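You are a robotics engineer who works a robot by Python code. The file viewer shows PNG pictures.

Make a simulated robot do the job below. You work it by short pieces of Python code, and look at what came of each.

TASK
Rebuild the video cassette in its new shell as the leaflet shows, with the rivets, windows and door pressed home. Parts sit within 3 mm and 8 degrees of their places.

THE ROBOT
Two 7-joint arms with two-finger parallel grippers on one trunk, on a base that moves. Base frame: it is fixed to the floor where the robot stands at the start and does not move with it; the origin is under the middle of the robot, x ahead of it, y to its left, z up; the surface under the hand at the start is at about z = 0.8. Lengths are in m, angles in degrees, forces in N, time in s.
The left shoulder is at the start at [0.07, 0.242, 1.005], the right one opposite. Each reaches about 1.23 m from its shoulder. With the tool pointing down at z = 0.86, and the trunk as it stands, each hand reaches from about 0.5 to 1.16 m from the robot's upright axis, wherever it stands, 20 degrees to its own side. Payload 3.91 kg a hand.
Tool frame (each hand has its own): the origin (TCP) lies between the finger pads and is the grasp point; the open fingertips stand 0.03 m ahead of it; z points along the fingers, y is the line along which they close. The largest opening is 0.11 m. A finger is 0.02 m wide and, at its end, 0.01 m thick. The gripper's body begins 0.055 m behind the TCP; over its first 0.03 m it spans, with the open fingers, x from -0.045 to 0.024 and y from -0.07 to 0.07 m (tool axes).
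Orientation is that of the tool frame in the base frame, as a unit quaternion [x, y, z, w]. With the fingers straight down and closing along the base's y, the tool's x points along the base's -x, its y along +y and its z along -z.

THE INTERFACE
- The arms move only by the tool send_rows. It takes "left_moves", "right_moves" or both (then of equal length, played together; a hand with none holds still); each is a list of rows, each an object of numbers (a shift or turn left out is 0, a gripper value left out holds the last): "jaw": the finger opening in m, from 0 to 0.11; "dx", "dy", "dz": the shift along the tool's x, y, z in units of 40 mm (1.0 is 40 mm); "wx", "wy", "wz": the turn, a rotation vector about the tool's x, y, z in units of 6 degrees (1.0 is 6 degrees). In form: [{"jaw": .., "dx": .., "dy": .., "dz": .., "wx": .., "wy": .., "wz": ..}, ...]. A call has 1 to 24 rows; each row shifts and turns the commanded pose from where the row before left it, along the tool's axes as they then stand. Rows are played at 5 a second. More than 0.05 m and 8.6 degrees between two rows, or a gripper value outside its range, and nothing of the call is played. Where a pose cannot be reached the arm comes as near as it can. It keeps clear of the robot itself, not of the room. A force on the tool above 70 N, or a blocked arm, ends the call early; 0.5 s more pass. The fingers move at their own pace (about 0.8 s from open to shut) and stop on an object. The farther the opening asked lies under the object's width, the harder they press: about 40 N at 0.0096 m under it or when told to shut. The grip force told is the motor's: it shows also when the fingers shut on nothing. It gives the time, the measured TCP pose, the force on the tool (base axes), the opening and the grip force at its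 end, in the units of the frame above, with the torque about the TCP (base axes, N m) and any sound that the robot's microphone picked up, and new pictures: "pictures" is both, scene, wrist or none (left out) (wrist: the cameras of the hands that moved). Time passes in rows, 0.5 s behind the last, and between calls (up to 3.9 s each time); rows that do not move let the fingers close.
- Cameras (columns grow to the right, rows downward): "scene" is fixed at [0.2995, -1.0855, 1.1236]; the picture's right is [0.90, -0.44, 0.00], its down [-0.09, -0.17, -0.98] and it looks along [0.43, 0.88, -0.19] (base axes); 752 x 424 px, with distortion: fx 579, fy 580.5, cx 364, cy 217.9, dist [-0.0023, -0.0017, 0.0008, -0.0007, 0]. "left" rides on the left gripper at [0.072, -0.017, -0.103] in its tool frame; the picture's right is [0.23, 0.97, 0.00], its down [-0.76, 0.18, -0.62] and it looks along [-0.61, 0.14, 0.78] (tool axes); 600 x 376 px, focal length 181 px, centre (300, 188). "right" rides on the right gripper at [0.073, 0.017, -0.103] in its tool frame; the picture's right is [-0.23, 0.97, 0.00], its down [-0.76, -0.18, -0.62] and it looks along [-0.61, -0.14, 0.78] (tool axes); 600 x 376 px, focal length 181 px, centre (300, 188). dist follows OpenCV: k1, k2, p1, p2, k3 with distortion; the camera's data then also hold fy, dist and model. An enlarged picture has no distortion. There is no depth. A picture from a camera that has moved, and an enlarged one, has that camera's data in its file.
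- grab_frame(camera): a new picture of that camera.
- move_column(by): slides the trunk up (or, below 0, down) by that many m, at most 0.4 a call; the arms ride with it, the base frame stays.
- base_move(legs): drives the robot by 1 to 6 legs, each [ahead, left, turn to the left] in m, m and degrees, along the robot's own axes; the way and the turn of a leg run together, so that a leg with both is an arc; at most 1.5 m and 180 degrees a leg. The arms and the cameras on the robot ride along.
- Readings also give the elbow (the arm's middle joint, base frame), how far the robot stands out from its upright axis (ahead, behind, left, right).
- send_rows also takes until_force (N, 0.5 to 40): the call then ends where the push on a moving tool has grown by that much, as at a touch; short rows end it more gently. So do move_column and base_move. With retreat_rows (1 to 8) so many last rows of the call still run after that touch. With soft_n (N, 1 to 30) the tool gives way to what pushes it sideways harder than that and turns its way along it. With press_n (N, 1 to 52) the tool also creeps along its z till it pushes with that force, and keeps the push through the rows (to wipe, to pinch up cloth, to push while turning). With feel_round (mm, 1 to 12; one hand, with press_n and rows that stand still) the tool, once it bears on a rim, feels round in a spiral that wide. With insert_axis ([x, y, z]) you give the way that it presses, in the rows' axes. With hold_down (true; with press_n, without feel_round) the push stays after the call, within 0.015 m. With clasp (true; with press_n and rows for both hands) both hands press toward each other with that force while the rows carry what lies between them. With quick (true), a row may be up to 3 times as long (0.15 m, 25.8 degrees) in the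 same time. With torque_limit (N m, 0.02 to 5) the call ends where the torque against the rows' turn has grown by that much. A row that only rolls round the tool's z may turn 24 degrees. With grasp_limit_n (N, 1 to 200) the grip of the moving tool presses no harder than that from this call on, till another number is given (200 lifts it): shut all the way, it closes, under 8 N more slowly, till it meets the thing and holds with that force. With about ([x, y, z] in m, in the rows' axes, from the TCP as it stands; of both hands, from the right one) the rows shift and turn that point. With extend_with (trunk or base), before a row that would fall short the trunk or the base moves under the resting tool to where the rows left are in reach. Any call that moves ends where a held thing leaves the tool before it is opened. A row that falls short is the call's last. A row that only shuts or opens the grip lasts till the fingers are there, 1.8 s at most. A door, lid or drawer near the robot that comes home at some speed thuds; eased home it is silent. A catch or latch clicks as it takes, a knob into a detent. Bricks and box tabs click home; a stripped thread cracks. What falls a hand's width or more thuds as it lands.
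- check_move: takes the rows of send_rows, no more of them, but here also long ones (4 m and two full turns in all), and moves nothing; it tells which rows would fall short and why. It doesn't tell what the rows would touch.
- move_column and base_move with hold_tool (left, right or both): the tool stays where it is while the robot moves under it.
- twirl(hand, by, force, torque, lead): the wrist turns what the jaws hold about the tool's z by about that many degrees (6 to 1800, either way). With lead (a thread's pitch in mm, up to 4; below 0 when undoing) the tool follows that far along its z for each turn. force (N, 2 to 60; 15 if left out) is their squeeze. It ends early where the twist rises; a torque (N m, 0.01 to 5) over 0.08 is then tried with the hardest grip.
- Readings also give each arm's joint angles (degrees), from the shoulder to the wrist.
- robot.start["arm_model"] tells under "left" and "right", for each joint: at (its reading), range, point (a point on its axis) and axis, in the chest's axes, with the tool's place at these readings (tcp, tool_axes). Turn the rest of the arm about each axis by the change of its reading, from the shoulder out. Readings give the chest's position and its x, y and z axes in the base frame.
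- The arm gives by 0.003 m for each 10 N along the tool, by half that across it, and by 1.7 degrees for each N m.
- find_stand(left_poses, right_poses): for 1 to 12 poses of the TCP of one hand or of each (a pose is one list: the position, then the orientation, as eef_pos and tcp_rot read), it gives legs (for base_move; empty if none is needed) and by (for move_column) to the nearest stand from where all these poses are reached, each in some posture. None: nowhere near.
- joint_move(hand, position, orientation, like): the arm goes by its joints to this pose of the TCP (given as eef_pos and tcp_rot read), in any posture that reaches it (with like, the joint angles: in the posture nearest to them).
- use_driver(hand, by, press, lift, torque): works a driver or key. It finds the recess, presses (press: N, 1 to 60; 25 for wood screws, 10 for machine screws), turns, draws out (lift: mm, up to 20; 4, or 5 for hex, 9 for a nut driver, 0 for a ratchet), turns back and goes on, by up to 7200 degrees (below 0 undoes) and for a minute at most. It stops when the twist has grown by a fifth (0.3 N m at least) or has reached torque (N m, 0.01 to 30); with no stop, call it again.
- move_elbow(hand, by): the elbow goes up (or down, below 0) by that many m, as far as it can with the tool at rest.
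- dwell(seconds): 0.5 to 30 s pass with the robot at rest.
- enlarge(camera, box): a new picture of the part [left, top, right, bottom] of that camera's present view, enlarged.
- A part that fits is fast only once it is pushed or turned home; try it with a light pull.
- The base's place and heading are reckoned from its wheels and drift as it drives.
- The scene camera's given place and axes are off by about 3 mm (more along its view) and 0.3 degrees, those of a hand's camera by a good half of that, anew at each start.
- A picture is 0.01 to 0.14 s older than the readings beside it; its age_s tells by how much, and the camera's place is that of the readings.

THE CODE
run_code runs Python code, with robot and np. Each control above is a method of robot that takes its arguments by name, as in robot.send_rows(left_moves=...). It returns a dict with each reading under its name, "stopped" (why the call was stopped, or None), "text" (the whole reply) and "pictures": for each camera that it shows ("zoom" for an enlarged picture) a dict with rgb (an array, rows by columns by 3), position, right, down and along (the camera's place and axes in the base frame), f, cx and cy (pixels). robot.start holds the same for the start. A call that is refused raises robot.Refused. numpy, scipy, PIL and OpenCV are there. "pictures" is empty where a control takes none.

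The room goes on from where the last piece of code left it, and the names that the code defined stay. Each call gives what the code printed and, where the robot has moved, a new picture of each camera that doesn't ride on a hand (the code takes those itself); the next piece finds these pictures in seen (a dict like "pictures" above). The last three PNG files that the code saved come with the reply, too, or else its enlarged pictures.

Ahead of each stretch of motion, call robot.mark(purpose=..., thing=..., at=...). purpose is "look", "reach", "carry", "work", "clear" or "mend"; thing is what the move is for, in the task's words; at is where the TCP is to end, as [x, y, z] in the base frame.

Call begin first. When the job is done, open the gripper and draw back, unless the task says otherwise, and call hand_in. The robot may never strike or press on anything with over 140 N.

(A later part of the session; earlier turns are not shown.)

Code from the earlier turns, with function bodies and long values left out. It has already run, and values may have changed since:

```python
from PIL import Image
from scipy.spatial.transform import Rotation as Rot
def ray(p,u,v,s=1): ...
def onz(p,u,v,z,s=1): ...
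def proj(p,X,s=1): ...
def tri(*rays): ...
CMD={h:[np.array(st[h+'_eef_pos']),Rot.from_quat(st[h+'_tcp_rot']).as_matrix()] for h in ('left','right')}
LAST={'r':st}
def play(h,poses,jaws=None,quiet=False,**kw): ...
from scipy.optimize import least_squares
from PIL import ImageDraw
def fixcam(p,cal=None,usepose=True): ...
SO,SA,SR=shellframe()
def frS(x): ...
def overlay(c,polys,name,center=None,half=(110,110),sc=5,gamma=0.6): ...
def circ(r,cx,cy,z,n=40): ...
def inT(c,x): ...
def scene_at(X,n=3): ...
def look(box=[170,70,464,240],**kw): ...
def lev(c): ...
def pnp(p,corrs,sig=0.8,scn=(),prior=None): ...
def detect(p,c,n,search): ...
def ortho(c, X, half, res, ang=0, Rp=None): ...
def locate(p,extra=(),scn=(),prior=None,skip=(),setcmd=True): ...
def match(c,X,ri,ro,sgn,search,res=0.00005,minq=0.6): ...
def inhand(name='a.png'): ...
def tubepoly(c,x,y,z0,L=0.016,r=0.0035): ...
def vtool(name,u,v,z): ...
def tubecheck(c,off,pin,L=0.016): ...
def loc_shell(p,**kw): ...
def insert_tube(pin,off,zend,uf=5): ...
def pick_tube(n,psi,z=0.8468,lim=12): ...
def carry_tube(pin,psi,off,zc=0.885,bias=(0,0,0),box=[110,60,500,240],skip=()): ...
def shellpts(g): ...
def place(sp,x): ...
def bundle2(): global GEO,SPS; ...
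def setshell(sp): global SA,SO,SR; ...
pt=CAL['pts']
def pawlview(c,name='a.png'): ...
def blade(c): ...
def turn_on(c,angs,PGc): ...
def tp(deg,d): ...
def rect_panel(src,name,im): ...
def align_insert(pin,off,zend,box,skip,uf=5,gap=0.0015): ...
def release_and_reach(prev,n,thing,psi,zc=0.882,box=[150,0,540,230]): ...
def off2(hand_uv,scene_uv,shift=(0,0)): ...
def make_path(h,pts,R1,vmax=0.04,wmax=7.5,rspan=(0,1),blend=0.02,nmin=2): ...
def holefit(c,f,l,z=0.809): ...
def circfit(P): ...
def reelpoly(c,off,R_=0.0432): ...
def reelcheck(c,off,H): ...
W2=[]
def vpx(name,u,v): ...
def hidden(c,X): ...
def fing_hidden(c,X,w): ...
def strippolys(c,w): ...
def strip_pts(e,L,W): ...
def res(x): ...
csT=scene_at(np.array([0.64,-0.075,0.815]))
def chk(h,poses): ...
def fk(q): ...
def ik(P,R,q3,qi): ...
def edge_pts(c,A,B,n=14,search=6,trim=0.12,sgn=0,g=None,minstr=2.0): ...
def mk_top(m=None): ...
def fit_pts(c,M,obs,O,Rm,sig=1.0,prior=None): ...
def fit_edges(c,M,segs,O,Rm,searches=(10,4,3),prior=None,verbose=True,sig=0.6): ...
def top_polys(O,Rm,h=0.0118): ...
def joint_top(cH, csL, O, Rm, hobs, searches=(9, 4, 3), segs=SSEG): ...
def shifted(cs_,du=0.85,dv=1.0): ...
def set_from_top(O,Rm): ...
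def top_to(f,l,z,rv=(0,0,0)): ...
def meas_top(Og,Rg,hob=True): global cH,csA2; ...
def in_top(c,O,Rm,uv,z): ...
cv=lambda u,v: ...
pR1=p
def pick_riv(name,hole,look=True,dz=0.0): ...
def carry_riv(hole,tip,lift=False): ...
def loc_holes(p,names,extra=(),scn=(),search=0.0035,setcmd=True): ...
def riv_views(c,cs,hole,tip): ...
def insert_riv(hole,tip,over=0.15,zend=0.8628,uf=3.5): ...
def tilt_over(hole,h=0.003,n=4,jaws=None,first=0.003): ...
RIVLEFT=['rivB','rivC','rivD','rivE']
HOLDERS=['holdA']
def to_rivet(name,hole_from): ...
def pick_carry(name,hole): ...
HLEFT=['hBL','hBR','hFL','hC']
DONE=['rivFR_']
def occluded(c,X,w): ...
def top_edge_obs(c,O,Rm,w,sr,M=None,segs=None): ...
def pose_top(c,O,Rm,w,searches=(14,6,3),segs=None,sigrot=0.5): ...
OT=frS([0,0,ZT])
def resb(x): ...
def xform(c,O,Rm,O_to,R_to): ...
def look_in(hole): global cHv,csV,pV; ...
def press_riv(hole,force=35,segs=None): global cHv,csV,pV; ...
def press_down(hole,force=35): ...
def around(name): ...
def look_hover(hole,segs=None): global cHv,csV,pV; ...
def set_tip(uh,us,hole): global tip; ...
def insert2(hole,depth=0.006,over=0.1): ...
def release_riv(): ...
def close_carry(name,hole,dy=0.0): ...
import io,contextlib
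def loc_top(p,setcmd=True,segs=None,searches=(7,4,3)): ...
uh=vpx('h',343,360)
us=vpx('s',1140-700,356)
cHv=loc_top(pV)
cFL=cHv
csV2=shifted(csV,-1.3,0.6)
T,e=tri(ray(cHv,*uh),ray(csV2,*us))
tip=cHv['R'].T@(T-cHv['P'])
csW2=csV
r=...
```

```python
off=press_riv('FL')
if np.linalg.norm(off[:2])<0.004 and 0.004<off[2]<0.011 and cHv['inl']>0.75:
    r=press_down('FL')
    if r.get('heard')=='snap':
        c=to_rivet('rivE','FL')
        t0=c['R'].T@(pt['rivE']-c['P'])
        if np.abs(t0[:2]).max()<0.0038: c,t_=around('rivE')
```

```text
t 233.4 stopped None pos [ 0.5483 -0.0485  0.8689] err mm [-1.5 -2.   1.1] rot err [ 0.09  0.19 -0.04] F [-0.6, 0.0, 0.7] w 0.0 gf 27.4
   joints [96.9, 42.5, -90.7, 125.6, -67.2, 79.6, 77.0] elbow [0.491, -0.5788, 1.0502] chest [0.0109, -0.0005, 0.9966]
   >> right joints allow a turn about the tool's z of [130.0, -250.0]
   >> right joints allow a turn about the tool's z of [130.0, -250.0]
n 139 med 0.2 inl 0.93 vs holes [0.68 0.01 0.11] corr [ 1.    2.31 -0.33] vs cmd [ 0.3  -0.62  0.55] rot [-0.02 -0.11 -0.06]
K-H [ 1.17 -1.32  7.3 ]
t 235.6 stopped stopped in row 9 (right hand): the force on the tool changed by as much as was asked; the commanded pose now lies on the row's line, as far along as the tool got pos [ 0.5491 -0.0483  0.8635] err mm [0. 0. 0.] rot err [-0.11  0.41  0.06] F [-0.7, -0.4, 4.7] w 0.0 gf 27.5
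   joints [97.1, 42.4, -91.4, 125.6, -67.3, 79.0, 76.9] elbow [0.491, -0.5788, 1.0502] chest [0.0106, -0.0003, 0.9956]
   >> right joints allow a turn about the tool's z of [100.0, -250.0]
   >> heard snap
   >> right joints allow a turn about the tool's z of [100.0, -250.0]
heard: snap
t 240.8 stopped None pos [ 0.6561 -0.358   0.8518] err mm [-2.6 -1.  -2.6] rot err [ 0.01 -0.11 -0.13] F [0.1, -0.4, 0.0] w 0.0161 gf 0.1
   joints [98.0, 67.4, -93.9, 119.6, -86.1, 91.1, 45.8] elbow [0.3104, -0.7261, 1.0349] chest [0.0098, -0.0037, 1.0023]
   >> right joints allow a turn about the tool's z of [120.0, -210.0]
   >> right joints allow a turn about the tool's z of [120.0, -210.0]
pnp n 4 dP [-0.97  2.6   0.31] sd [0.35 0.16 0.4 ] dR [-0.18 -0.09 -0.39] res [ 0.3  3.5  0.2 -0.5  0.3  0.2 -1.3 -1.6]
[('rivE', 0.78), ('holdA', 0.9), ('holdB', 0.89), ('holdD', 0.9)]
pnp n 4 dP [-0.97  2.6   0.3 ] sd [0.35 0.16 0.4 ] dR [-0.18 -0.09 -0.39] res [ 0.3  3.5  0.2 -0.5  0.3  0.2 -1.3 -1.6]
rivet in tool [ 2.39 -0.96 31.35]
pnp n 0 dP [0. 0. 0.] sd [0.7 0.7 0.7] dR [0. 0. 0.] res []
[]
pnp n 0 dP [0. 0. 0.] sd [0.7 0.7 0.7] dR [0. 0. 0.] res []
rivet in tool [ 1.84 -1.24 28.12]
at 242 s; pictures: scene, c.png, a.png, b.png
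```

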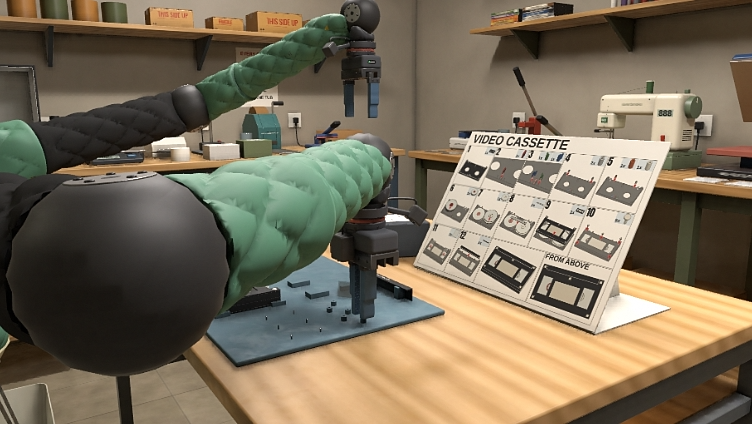

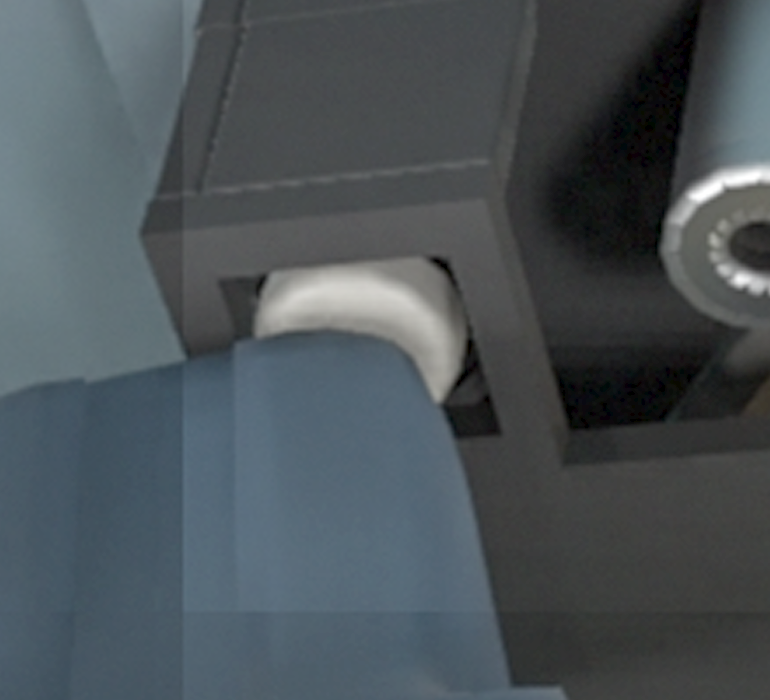

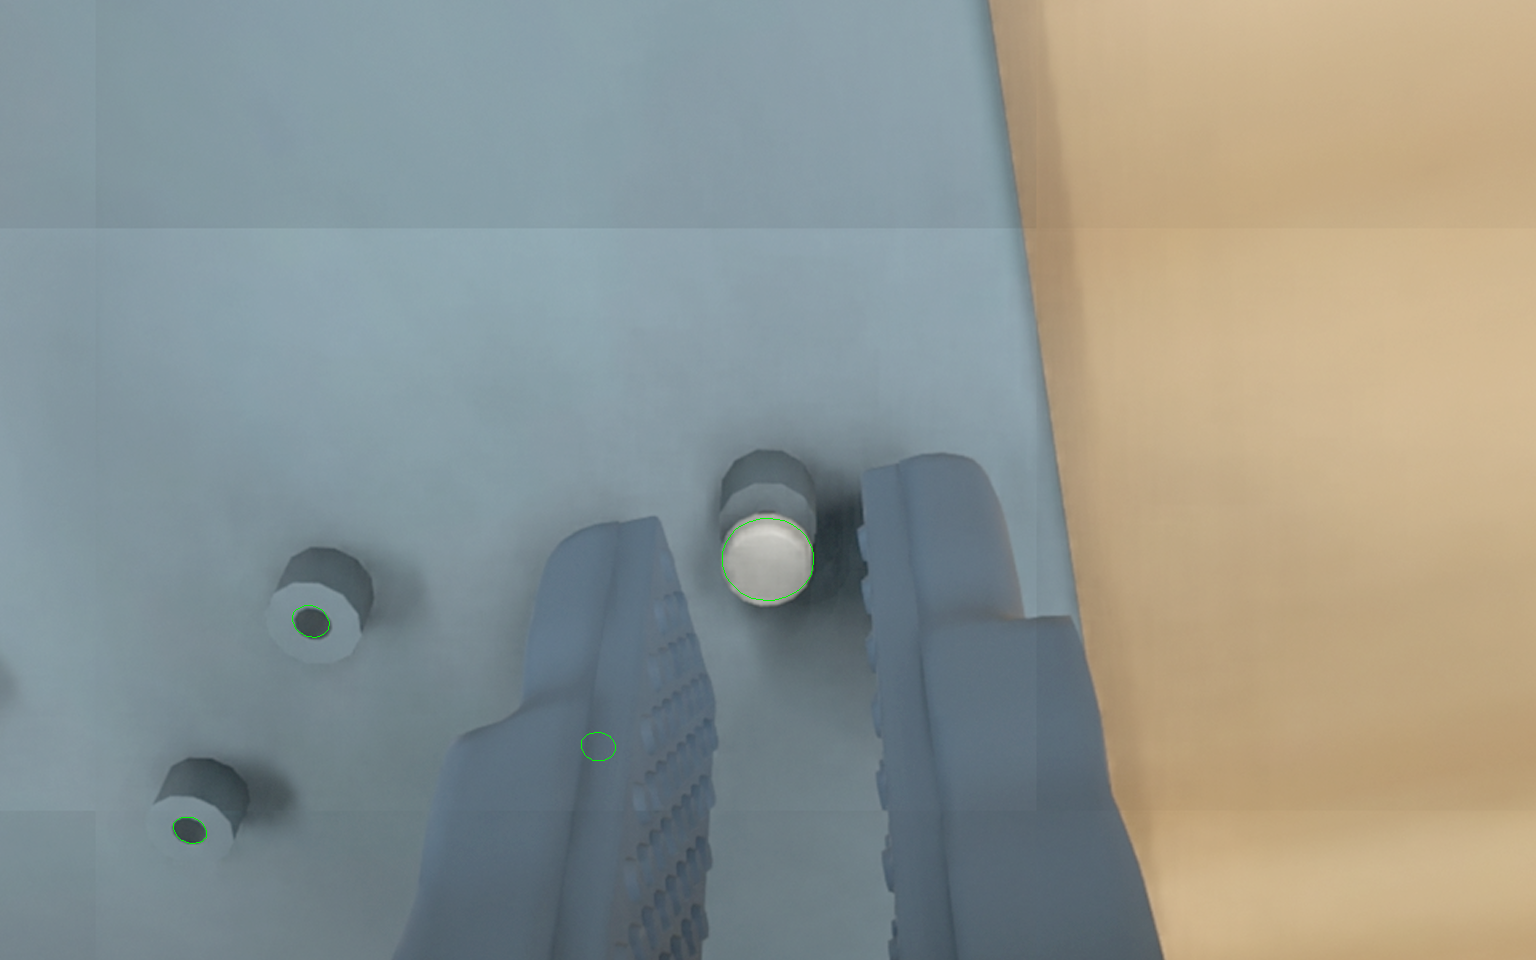

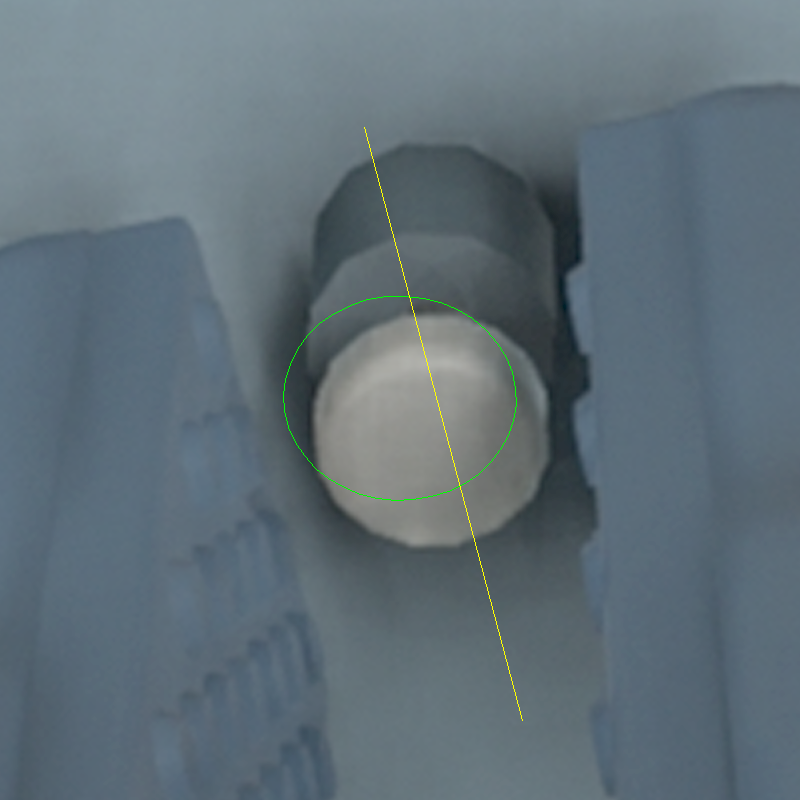

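```python
t_=vtool('b.png',431,445,0.0272);print(t_*1000)
CMD['right'][0]=pt['rivE']-CMD['right'][1]@t_
tip=np.array([t_[0],-0.0001,0.0412])
r=close_carry('rivE','C',dy=t_[1]-0.0001)
if r: look_hover('C')
```

```text
[ 0.3918 -0.4888 27.2   ]
t 242.6 stopped None pos [ 0.6568 -0.3575  0.8492] err mm [-1.7 -0.6  1.7] rot err [-0.21 -0.12 -0.1 ] F [-0.4, -0.8, 0.1] w 0.0066 gf 17.5
   joints [97.7, 67.0, -94.0, 119.3, -86.3, 91.3, 45.6] elbow [0.3127, -0.7271, 1.036] chest [0.0098, -0.0037, 1.0023]
   >> right joints allow a turn about the tool's z of [120.0, -210.0]
   >> right_mean force [-0.35, 0.31, -0.06]
   >> right joints allow a turn about the tool's z of [120.0, -210.0]
t 246.1 stopped None pos [ 0.545  -0.1344  0.8764] err mm [-0.4 -0.1  1.6] rot err [ 0.11  0.01 -0.02] F [-0.3, 0.1, 0.2] w 0.0066 gf 18.2
   joints [100.4, 49.1, -91.8, 133.3, -81.5, 89.6, 77.9] elbow [0.447, -0.625, 1.0672] chest [0.0099, -0.0003, 1.0012]
   >> right joints allow a turn about the tool's z of [90.0, -250.0]
   >> right joints allow a turn about the tool's z of [90.0, -250.0]
n 152 med 0.1 inl 0.92 vs holes [0.07 0.42 0.14] corr [ 1.53  2.09 -0.83] vs cmd [0.79 0.87 1.1 ] rot [-0.02  0.09  0.05]
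tip-hole [0.85 0.86 6.26]
at 246 s; pictures: scene, b.png, a.png
```

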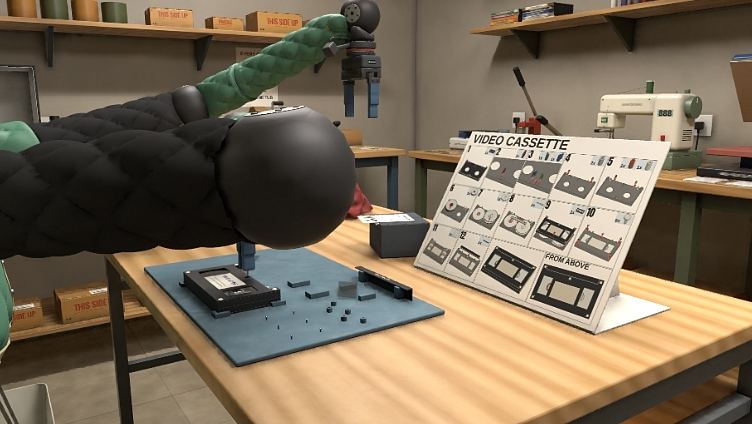

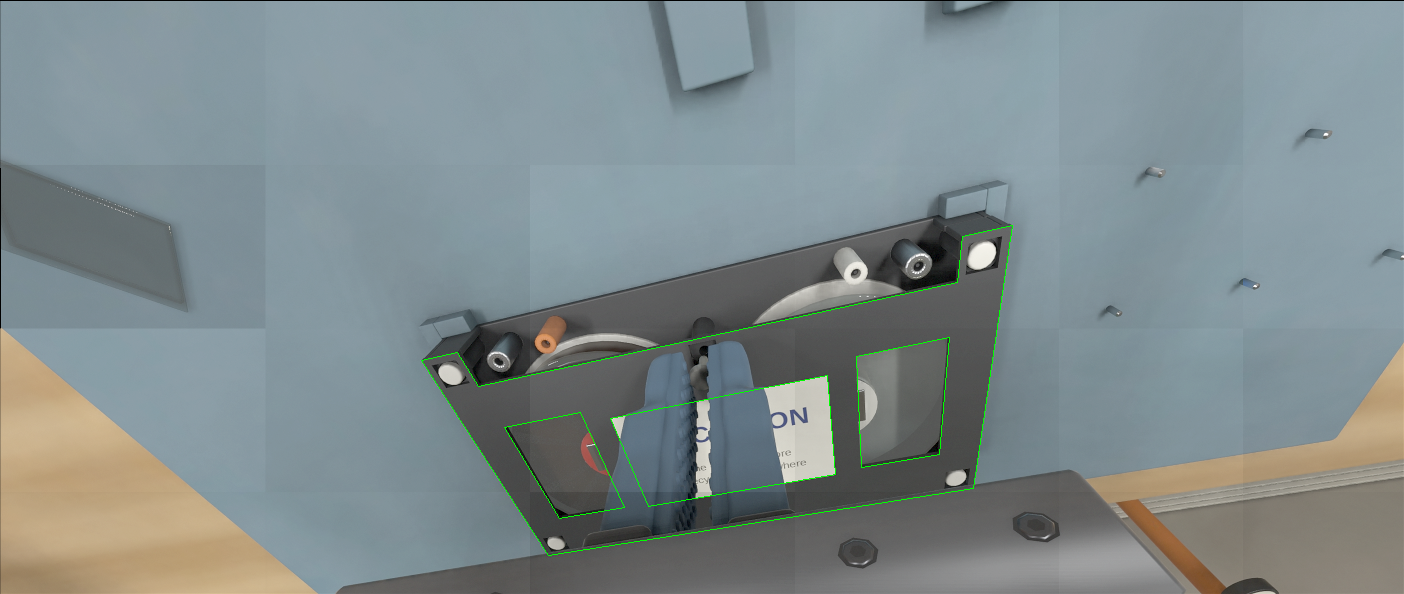

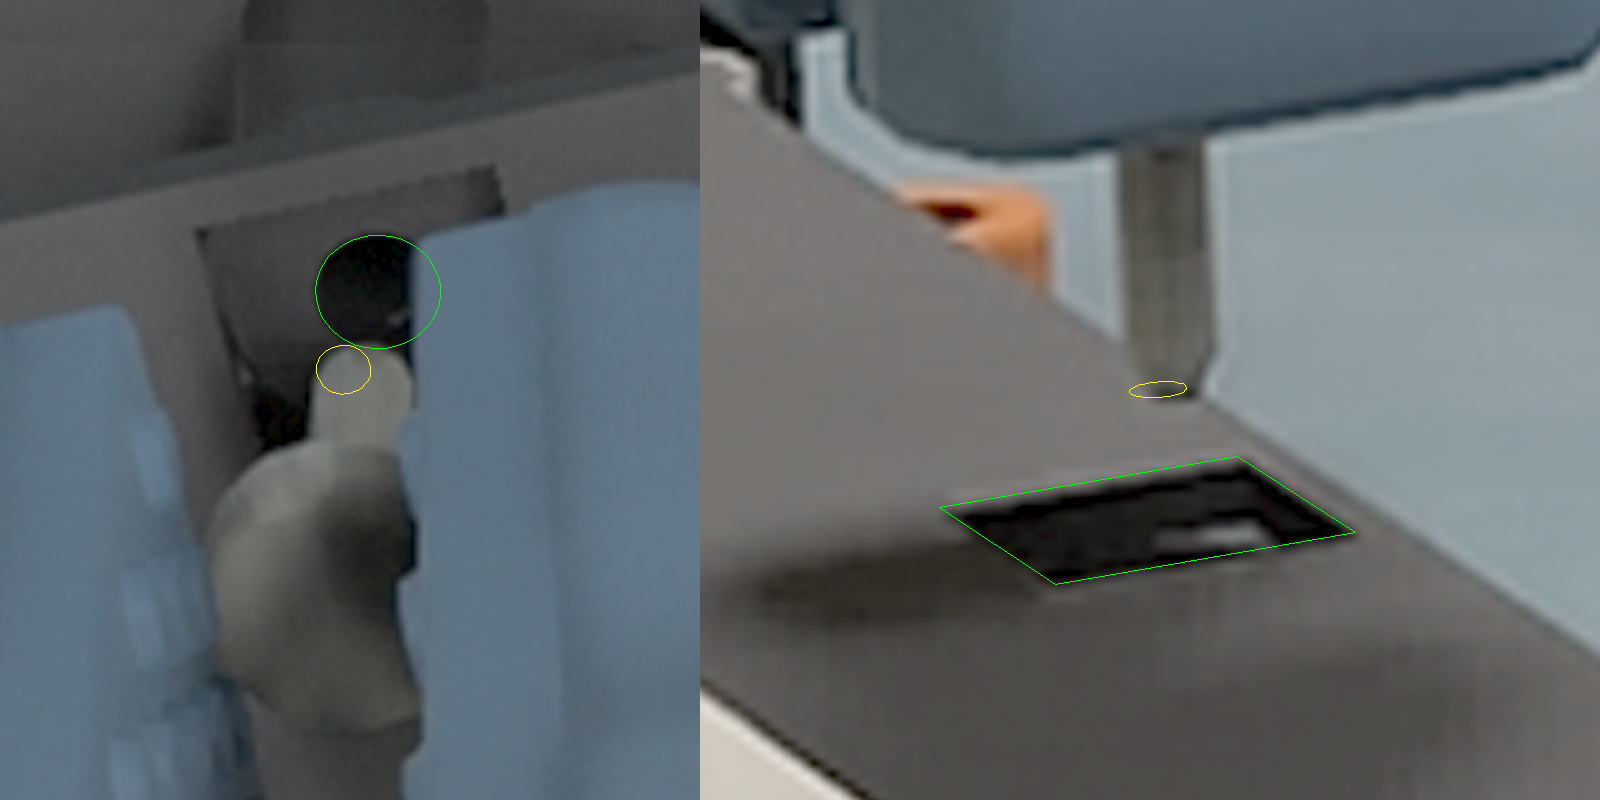

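```python
pC=pV;cC=cHv
set_tip((366,367),(1172,392),'C')
r=insert2('C')
if not r['stopped']: r=release_riv()
HLEFT.remove('hC');DONE.append('rivC_')
look_in('C')
```

```text
tip [ 0.46  0.61 41.07] [0.07, 0.07] tip-hole [0.92 0.15 6.38]
t 248.1 stopped None pos [ 0.5446 -0.135   0.8637] err mm [-0.5 -1.4  0.2] rot err [-0.05  0.23 -0.03] F [0.1, -0.4, -0.9] w 0.0066 gf 18.0
   joints [99.4, 49.1, -92.4, 133.6, -82.9, 89.0, 78.1] elbow [0.4486, -0.6271, 1.0612] chest [0.0098, -0.0003, 1.0012]
   >> right joints allow a turn about the tool's z of [90.0, -250.0]
   >> right joints allow a turn about the tool's z of [90.0, -250.0]
t 249.3 stopped None pos [ 0.544  -0.1336  0.8676] err mm [-1.1  0.   2.1] rot err [ 0.07  0.23 -0.03] F [0.2, -0.1, 0.0] w 0.0126 gf 0.1
   joints [99.5, 49.1, -92.2, 133.6, -82.6, 89.1, 78.0] elbow [0.4484, -0.6306, 1.0586] chest [0.0098, -0.0002, 1.0012]
   >> right joints allow a turn about the tool's z of [90.0, -250.0]
   >> right joints allow a turn about the tool's z of [90.0, -250.0]
n 146 med 0.14 inl 0.92 vs holes [0.16 0.3  0.16] corr [-0.14  1.92  0.14] vs cmd [ 0.04 -0.25  0.36] rot [ 0.05 -0.07  0.05]
tip-hole [-0.05 -0.2  -3.64]
at 249 s; pictures: scene, a.png
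```

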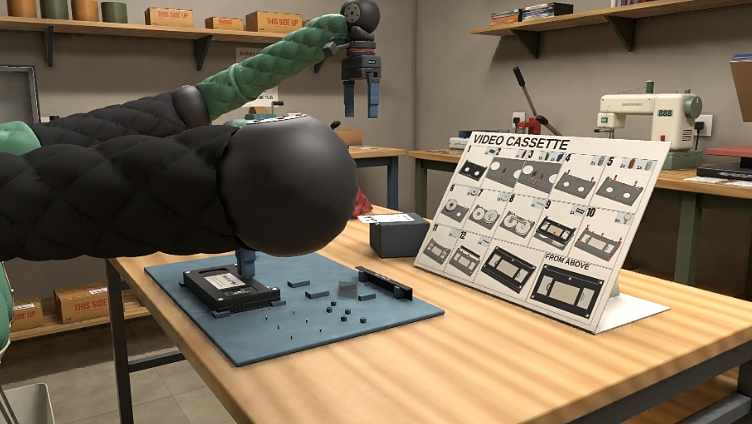

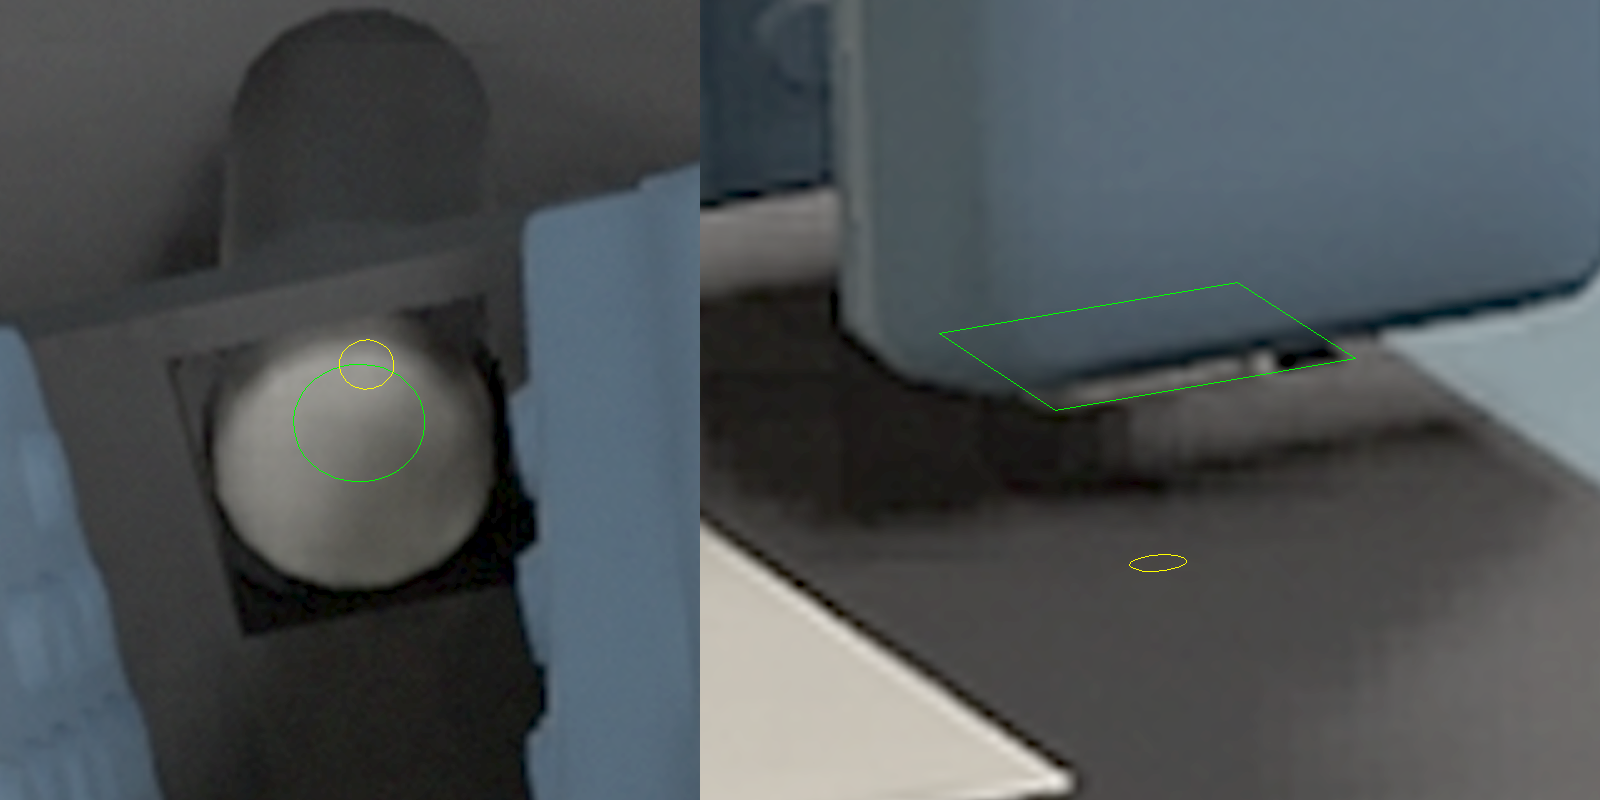

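```python
off=press_riv('C')
if np.linalg.norm(off[:2])<0.004 and 0.004<off[2]<0.011 and cHv['inl']>0.75:
    r=press_down('C')
csw1=shifted(scene_at(np.array([0.693,-0.228,0.814]),n=8))
csw2=shifted(scene_at(np.array([0.602,0.065,0.808]),n=8))
overlay(csw1,[],'a.png',center=proj(csw1,np.array([0.693,-0.228,0.814])),half=(110,75),sc=7,gamma=0.8)
overlay(csW2,[],'b.png',center=proj(csW2,np.array([0.602,0.065,0.808])),half=(90,45),sc=8,gamma=0.8)
```

```text
t 250.7 stopped None pos [ 0.5459 -0.1345  0.8703] err mm [-0.9 -0.4  2.5] rot err [-0.26  0.16 -0.  ] F [0.6, 0.2, 1.2] w 0.0001 gf 30.9
   joints [95.3, 52.4, -89.2, 128.1, -67.0, 83.7, 70.7] elbow [0.425, -0.6473, 1.0307] chest [0.0098, -0.0007, 0.9996]
   >> right joints allow a turn about the tool's z of [130.0, -250.0]
   >> right joints allow a turn about the tool's z of [130.0, -250.0]
n 169 med 0.12 inl 0.91 vs holes [ 0.24 -0.1   0.06] corr [1.93 0.81 1.1 ] vs cmd [1.12 0.13 0.62] rot [0.02 0.01 0.09]
K-H [ 1.88 -0.78  7.37]
t 252.8 stopped stopped in row 8 (right hand): the force on the tool changed by as much as was asked; the commanded pose now lies on the row's line, as far along as the tool got pos [ 0.5465 -0.1342  0.8637] err mm [0. 0. 0.] rot err [-0.08  0.37  0.02] F [-1.4, -0.3, 5.2] w 0.0001 gf 31.0
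   joints [94.6, 52.4, -89.0, 128.2, -67.4, 83.6, 70.8] elbow [0.4279, -0.6493, 1.0305] chest [0.0097, -0.0009, 0.9992]
   >> right joints allow a turn about the tool's z of [130.0, -250.0]
   >> heard snap
   >> right joints allow a turn about the tool's z of [130.0, -250.0]
heard: snap
at 253 s; pictures: scene, c.png, a.png, b.png
```

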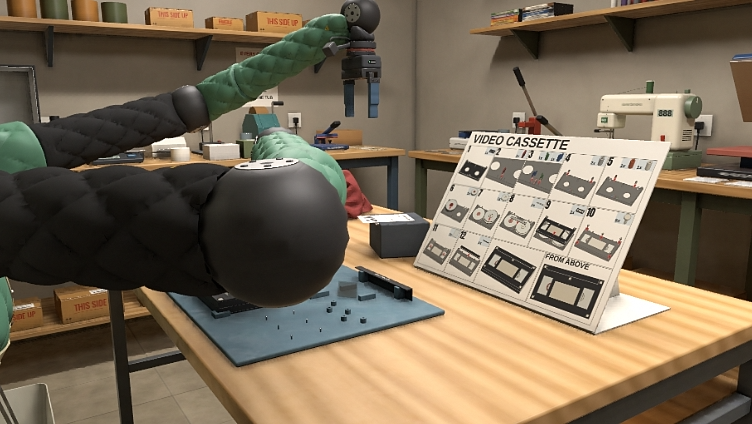

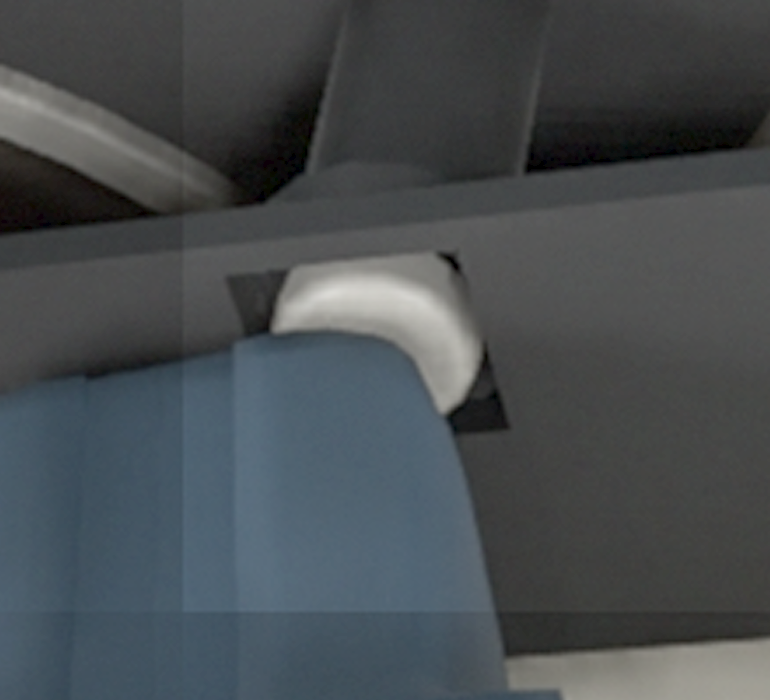

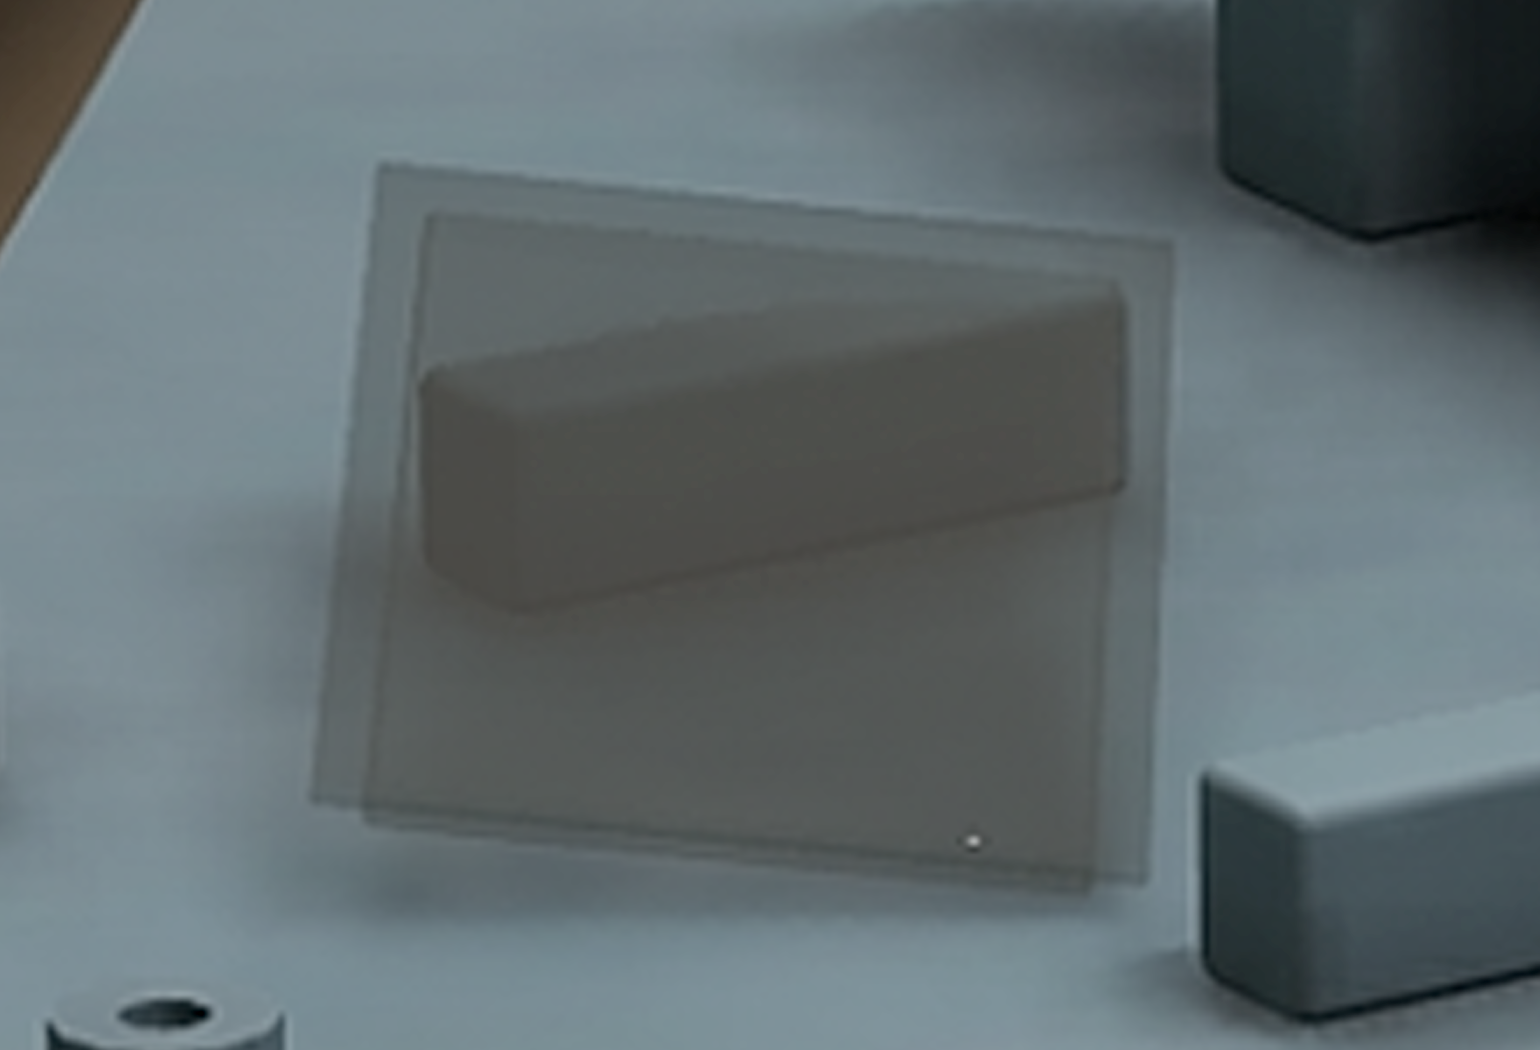

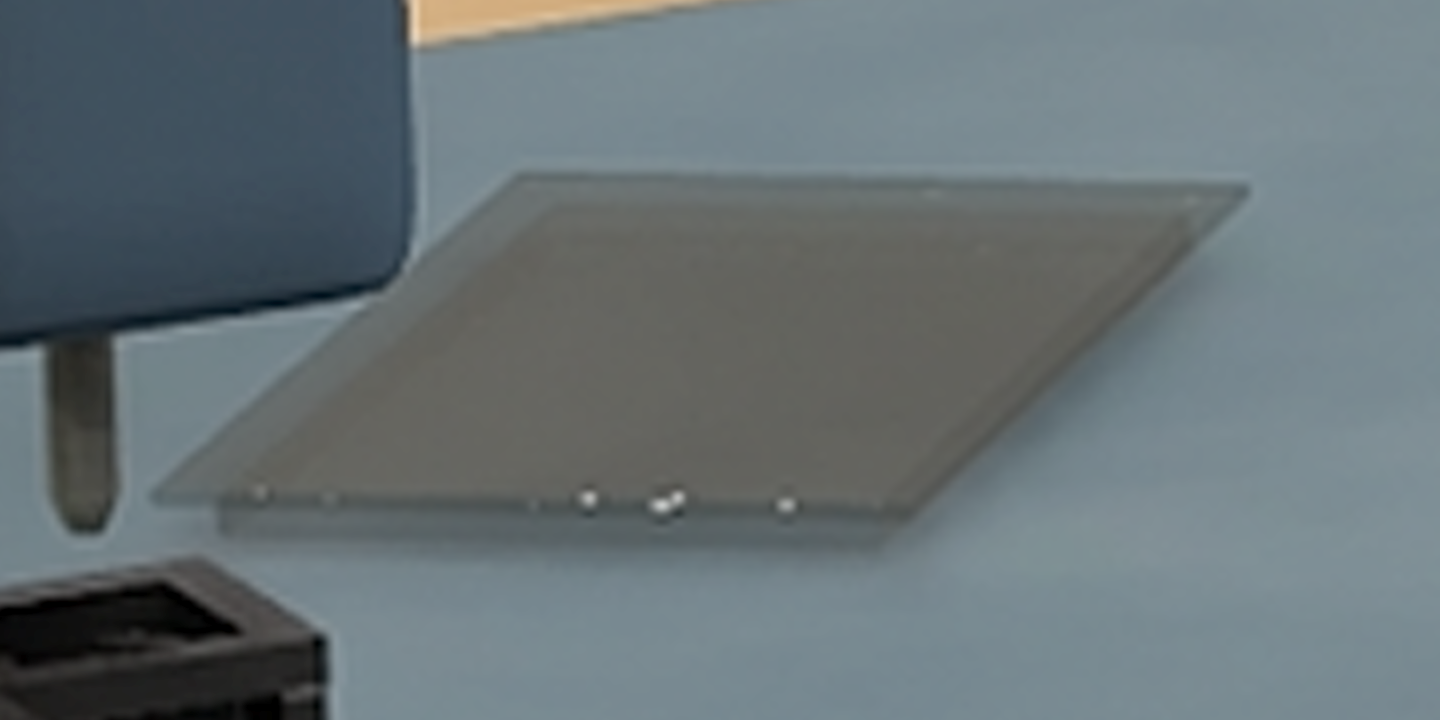

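```python
W2c=np.array([np.mean([q[0] for q in W2]),np.mean([q[1] for q in W2]),0.8087]);print(W2c)
im,back2=ortho(cFL,W2c,(0.032,0.022),0.00005,ang=57.9)
def enh(im):
    g=im.astype(float);lo,hi=np.percentile(g,1),np.percentile(g,99.5);return (np.clip((g-lo)/(hi-lo),0,1)*255).astype(np.uint8)
Image.fromarray(enh(im)).save('a.png')
cR1=fixcam(pR1)
w1c=np.mean([pt['w%d'%i] for i in(1,2,3,4)],0)
overlay(cR1,[],'b.png',center=proj(cR1,w1c),half=(370,300),sc=2,gamma=0.8)
```

```text
[0.6021 0.0654 0.8087]
at 253 s; pictures: a.png, b.png
```

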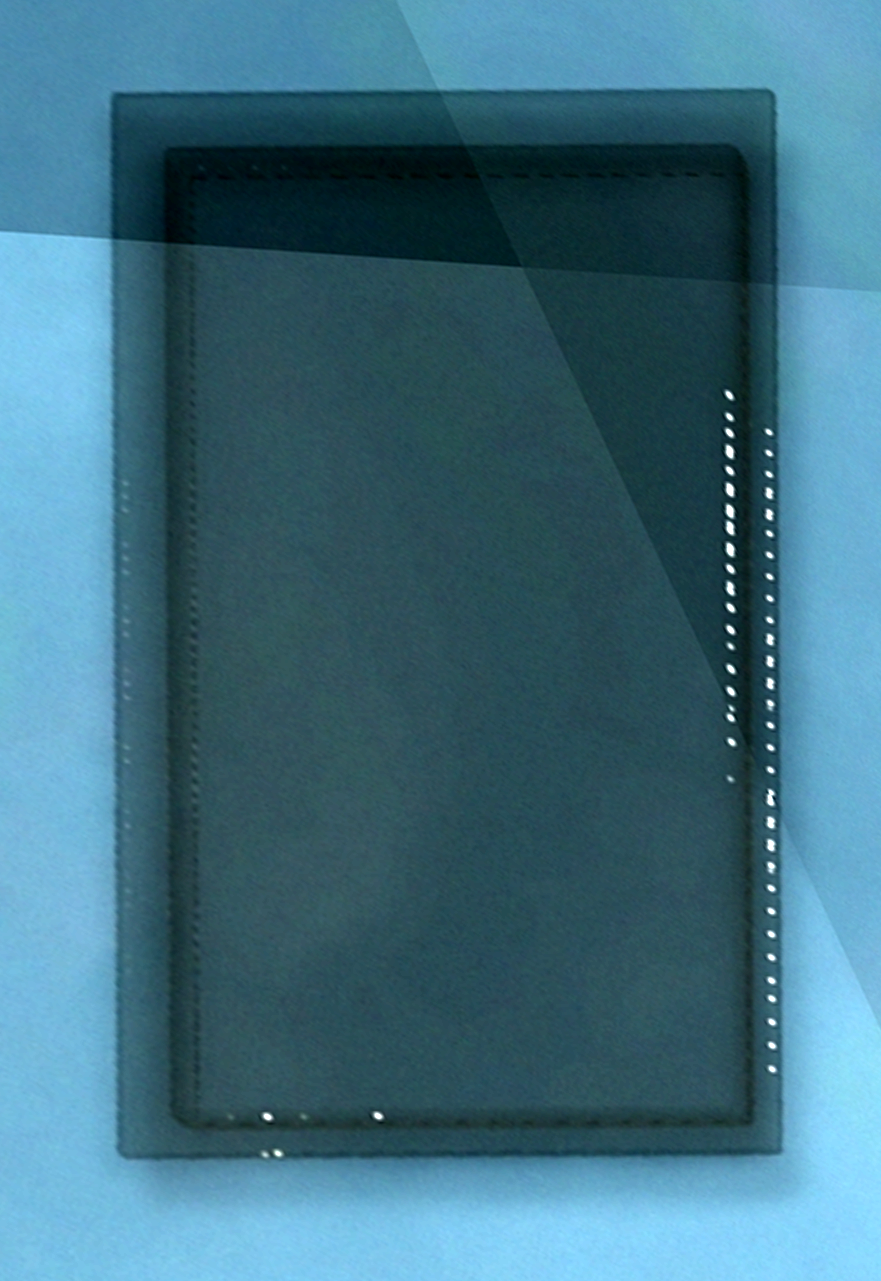

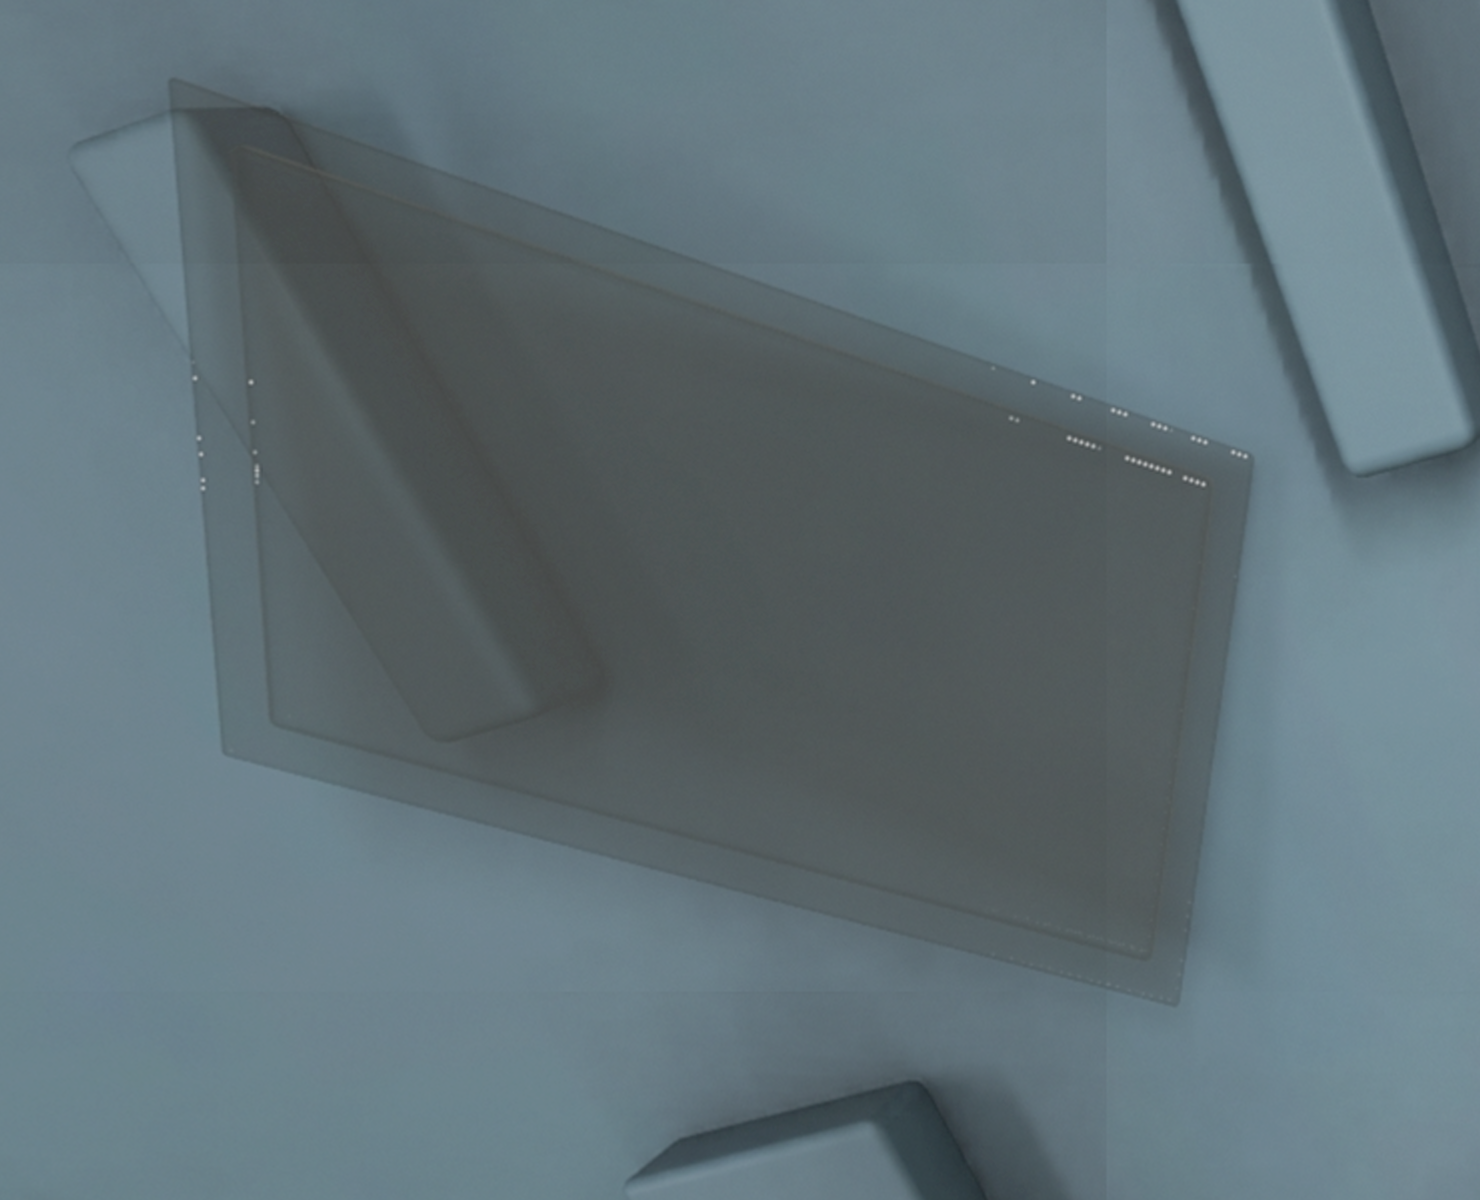

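```python
WL,WW=0.02655,0.01643
WM={'a':(-WL,WW,0),'b':(WL,WW,0),'c':(WL,-WW,0),'d':(-WL,-WW,0)};WM={k:np.array(v) for k,v in WM.items()}
us0=proj(csw1,np.array([0.693,-0.228,0.814]))-[110,75]
obS={'a':us0+np.array([311,800])/7,'b':us0+np.array([380,161])/7,'c':us0+np.array([1175,242])/7,'d':us0+np.array([1146,880])/7}
obH={'c':vpx('b.png',170,77),'d':vpx('b.png',1254,456),'a':vpx('b.png',1179,1006),'b':vpx('b.png',223,753)}
def fitwin(obs,O,Rm):
    def res(e):
        R2=Rot.from_rotvec(e[3:]).as_matrix()@Rm
        return np.concatenate([(proj(c_,O+e[:3]+R2@WM[k])-uv)/sg for c_,ob,sg in obs for k,uv in ob.items()])
    s=least_squares(res,np.zeros(6),x_scale=0.001);print(res(s.x).round(1))
    return O+s.x[:3],Rot.from_rotvec(s.x[3:]).as_matrix()@Rm
W1O,W1R=fitwin([(csw1,obS,0.6),(cR1,obH,1.5)],w1c,Rot.from_euler('z',63,degrees=True).as_matrix())
print(W1O,W1R.round(4),[ (W1O+W1R@v).round(4) for v in WM.values()])
W2O=back2(447,624);W2A=57.9+0.38;W2R=Rot.from_euler('z',W2A,degrees=True).as_matrix();print(W2O,W2A)
# blocks near window 1 (top corners)
print('under',[onz(cR1,*vpx('b.png',*q),0.8144).round(4) for q in((68,152),(178,110),(530,712),(432,742))])
print('near',[onz(cR1,*vpx('b.png',*q),0.8144).round(4) for q in((625,1190),(880,1122))])
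print('near scene',[onz(csT,*q,0.8064,2).round(4) for q in((927,735),(993,772),(1217,728))], tri(ray(cR1,*vpx('b.png',880,1122)),ray(csT,1215/2,672/2)))
im,back=ortho(cR1,[0.685,-0.232,0.8144],(0.05,0.05),0.0001);im=Image.fromarray((255*(im/255.)**0.7).astype(np.uint8))
# finger ends at an opening of 40 mm
d=ImageDraw.Draw(im)
for sgn in(1,-1):
    Q=np.array([W1O+W1R@np.array([a,sgn*b,-0.0018]) for a,b in((-.01,.02),(.01,.02),(.01,.031),(-.01,.031),(-.01,.02))]);print(Q.round(4))
    d.line([((-0.232+0.05-q[1])/0.0001,(0.685+0.05-q[0])/0.0001) for q in Q],fill=(255,255,0))
im.save('a.png')
```

```text
[-0.1 -0.3 -0.2  0.8 -0.3  0.3  0.   0.3 -1.1 -0.5  1.2  0.   0.8  0.3 -0.7  0.4]
[ 0.6921 -0.2283  0.8147] [[ 0.4446 -0.8954  0.0218]
 [ 0.8775  0.4306 -0.2111]
 [ 0.1797  0.113   0.9772]] [array([ 0.6656, -0.2445,  0.8118]), array([ 0.6892, -0.1979,  0.8213]), array([ 0.7187, -0.2121,  0.8176]), array([ 0.695 , -0.2587,  0.8081])]
[0.6028 0.0658 0.8087] 58.28
under [array([ 0.7166, -0.2028,  0.8144]), array([ 0.7175, -0.2097,  0.8144]), array([ 0.6882, -0.2126,  0.8144]), array([ 0.6873, -0.2058,  0.8144])]
near [array([ 0.6589, -0.203 ,  0.8144]), array([ 0.6614, -0.2227,  0.8144])]
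near scene [array([ 0.6244, -0.2066,  0.8064]), array([ 0.6269, -0.2254,  0.8064]), array([ 0.6615, -0.2224,  0.8064])] (array([ 0.6614, -0.2227,  0.8146]), [0.13, 0.13])
[[ 0.6697 -0.2281  0.8134]
 [ 0.6786 -0.2105  0.817 ]
 [ 0.6688 -0.2058  0.8182]
 [ 0.6599 -0.2233  0.8146]
 [ 0.6697 -0.2281  0.8134]]
[[ 0.7056 -0.2453  0.8089]
 [ 0.7144 -0.2278  0.8125]
 [ 0.7243 -0.2325  0.8112]
 [ 0.7154 -0.25    0.8076]
 [ 0.7056 -0.2453  0.8089]]
at 253 s; pictures: a.png
```

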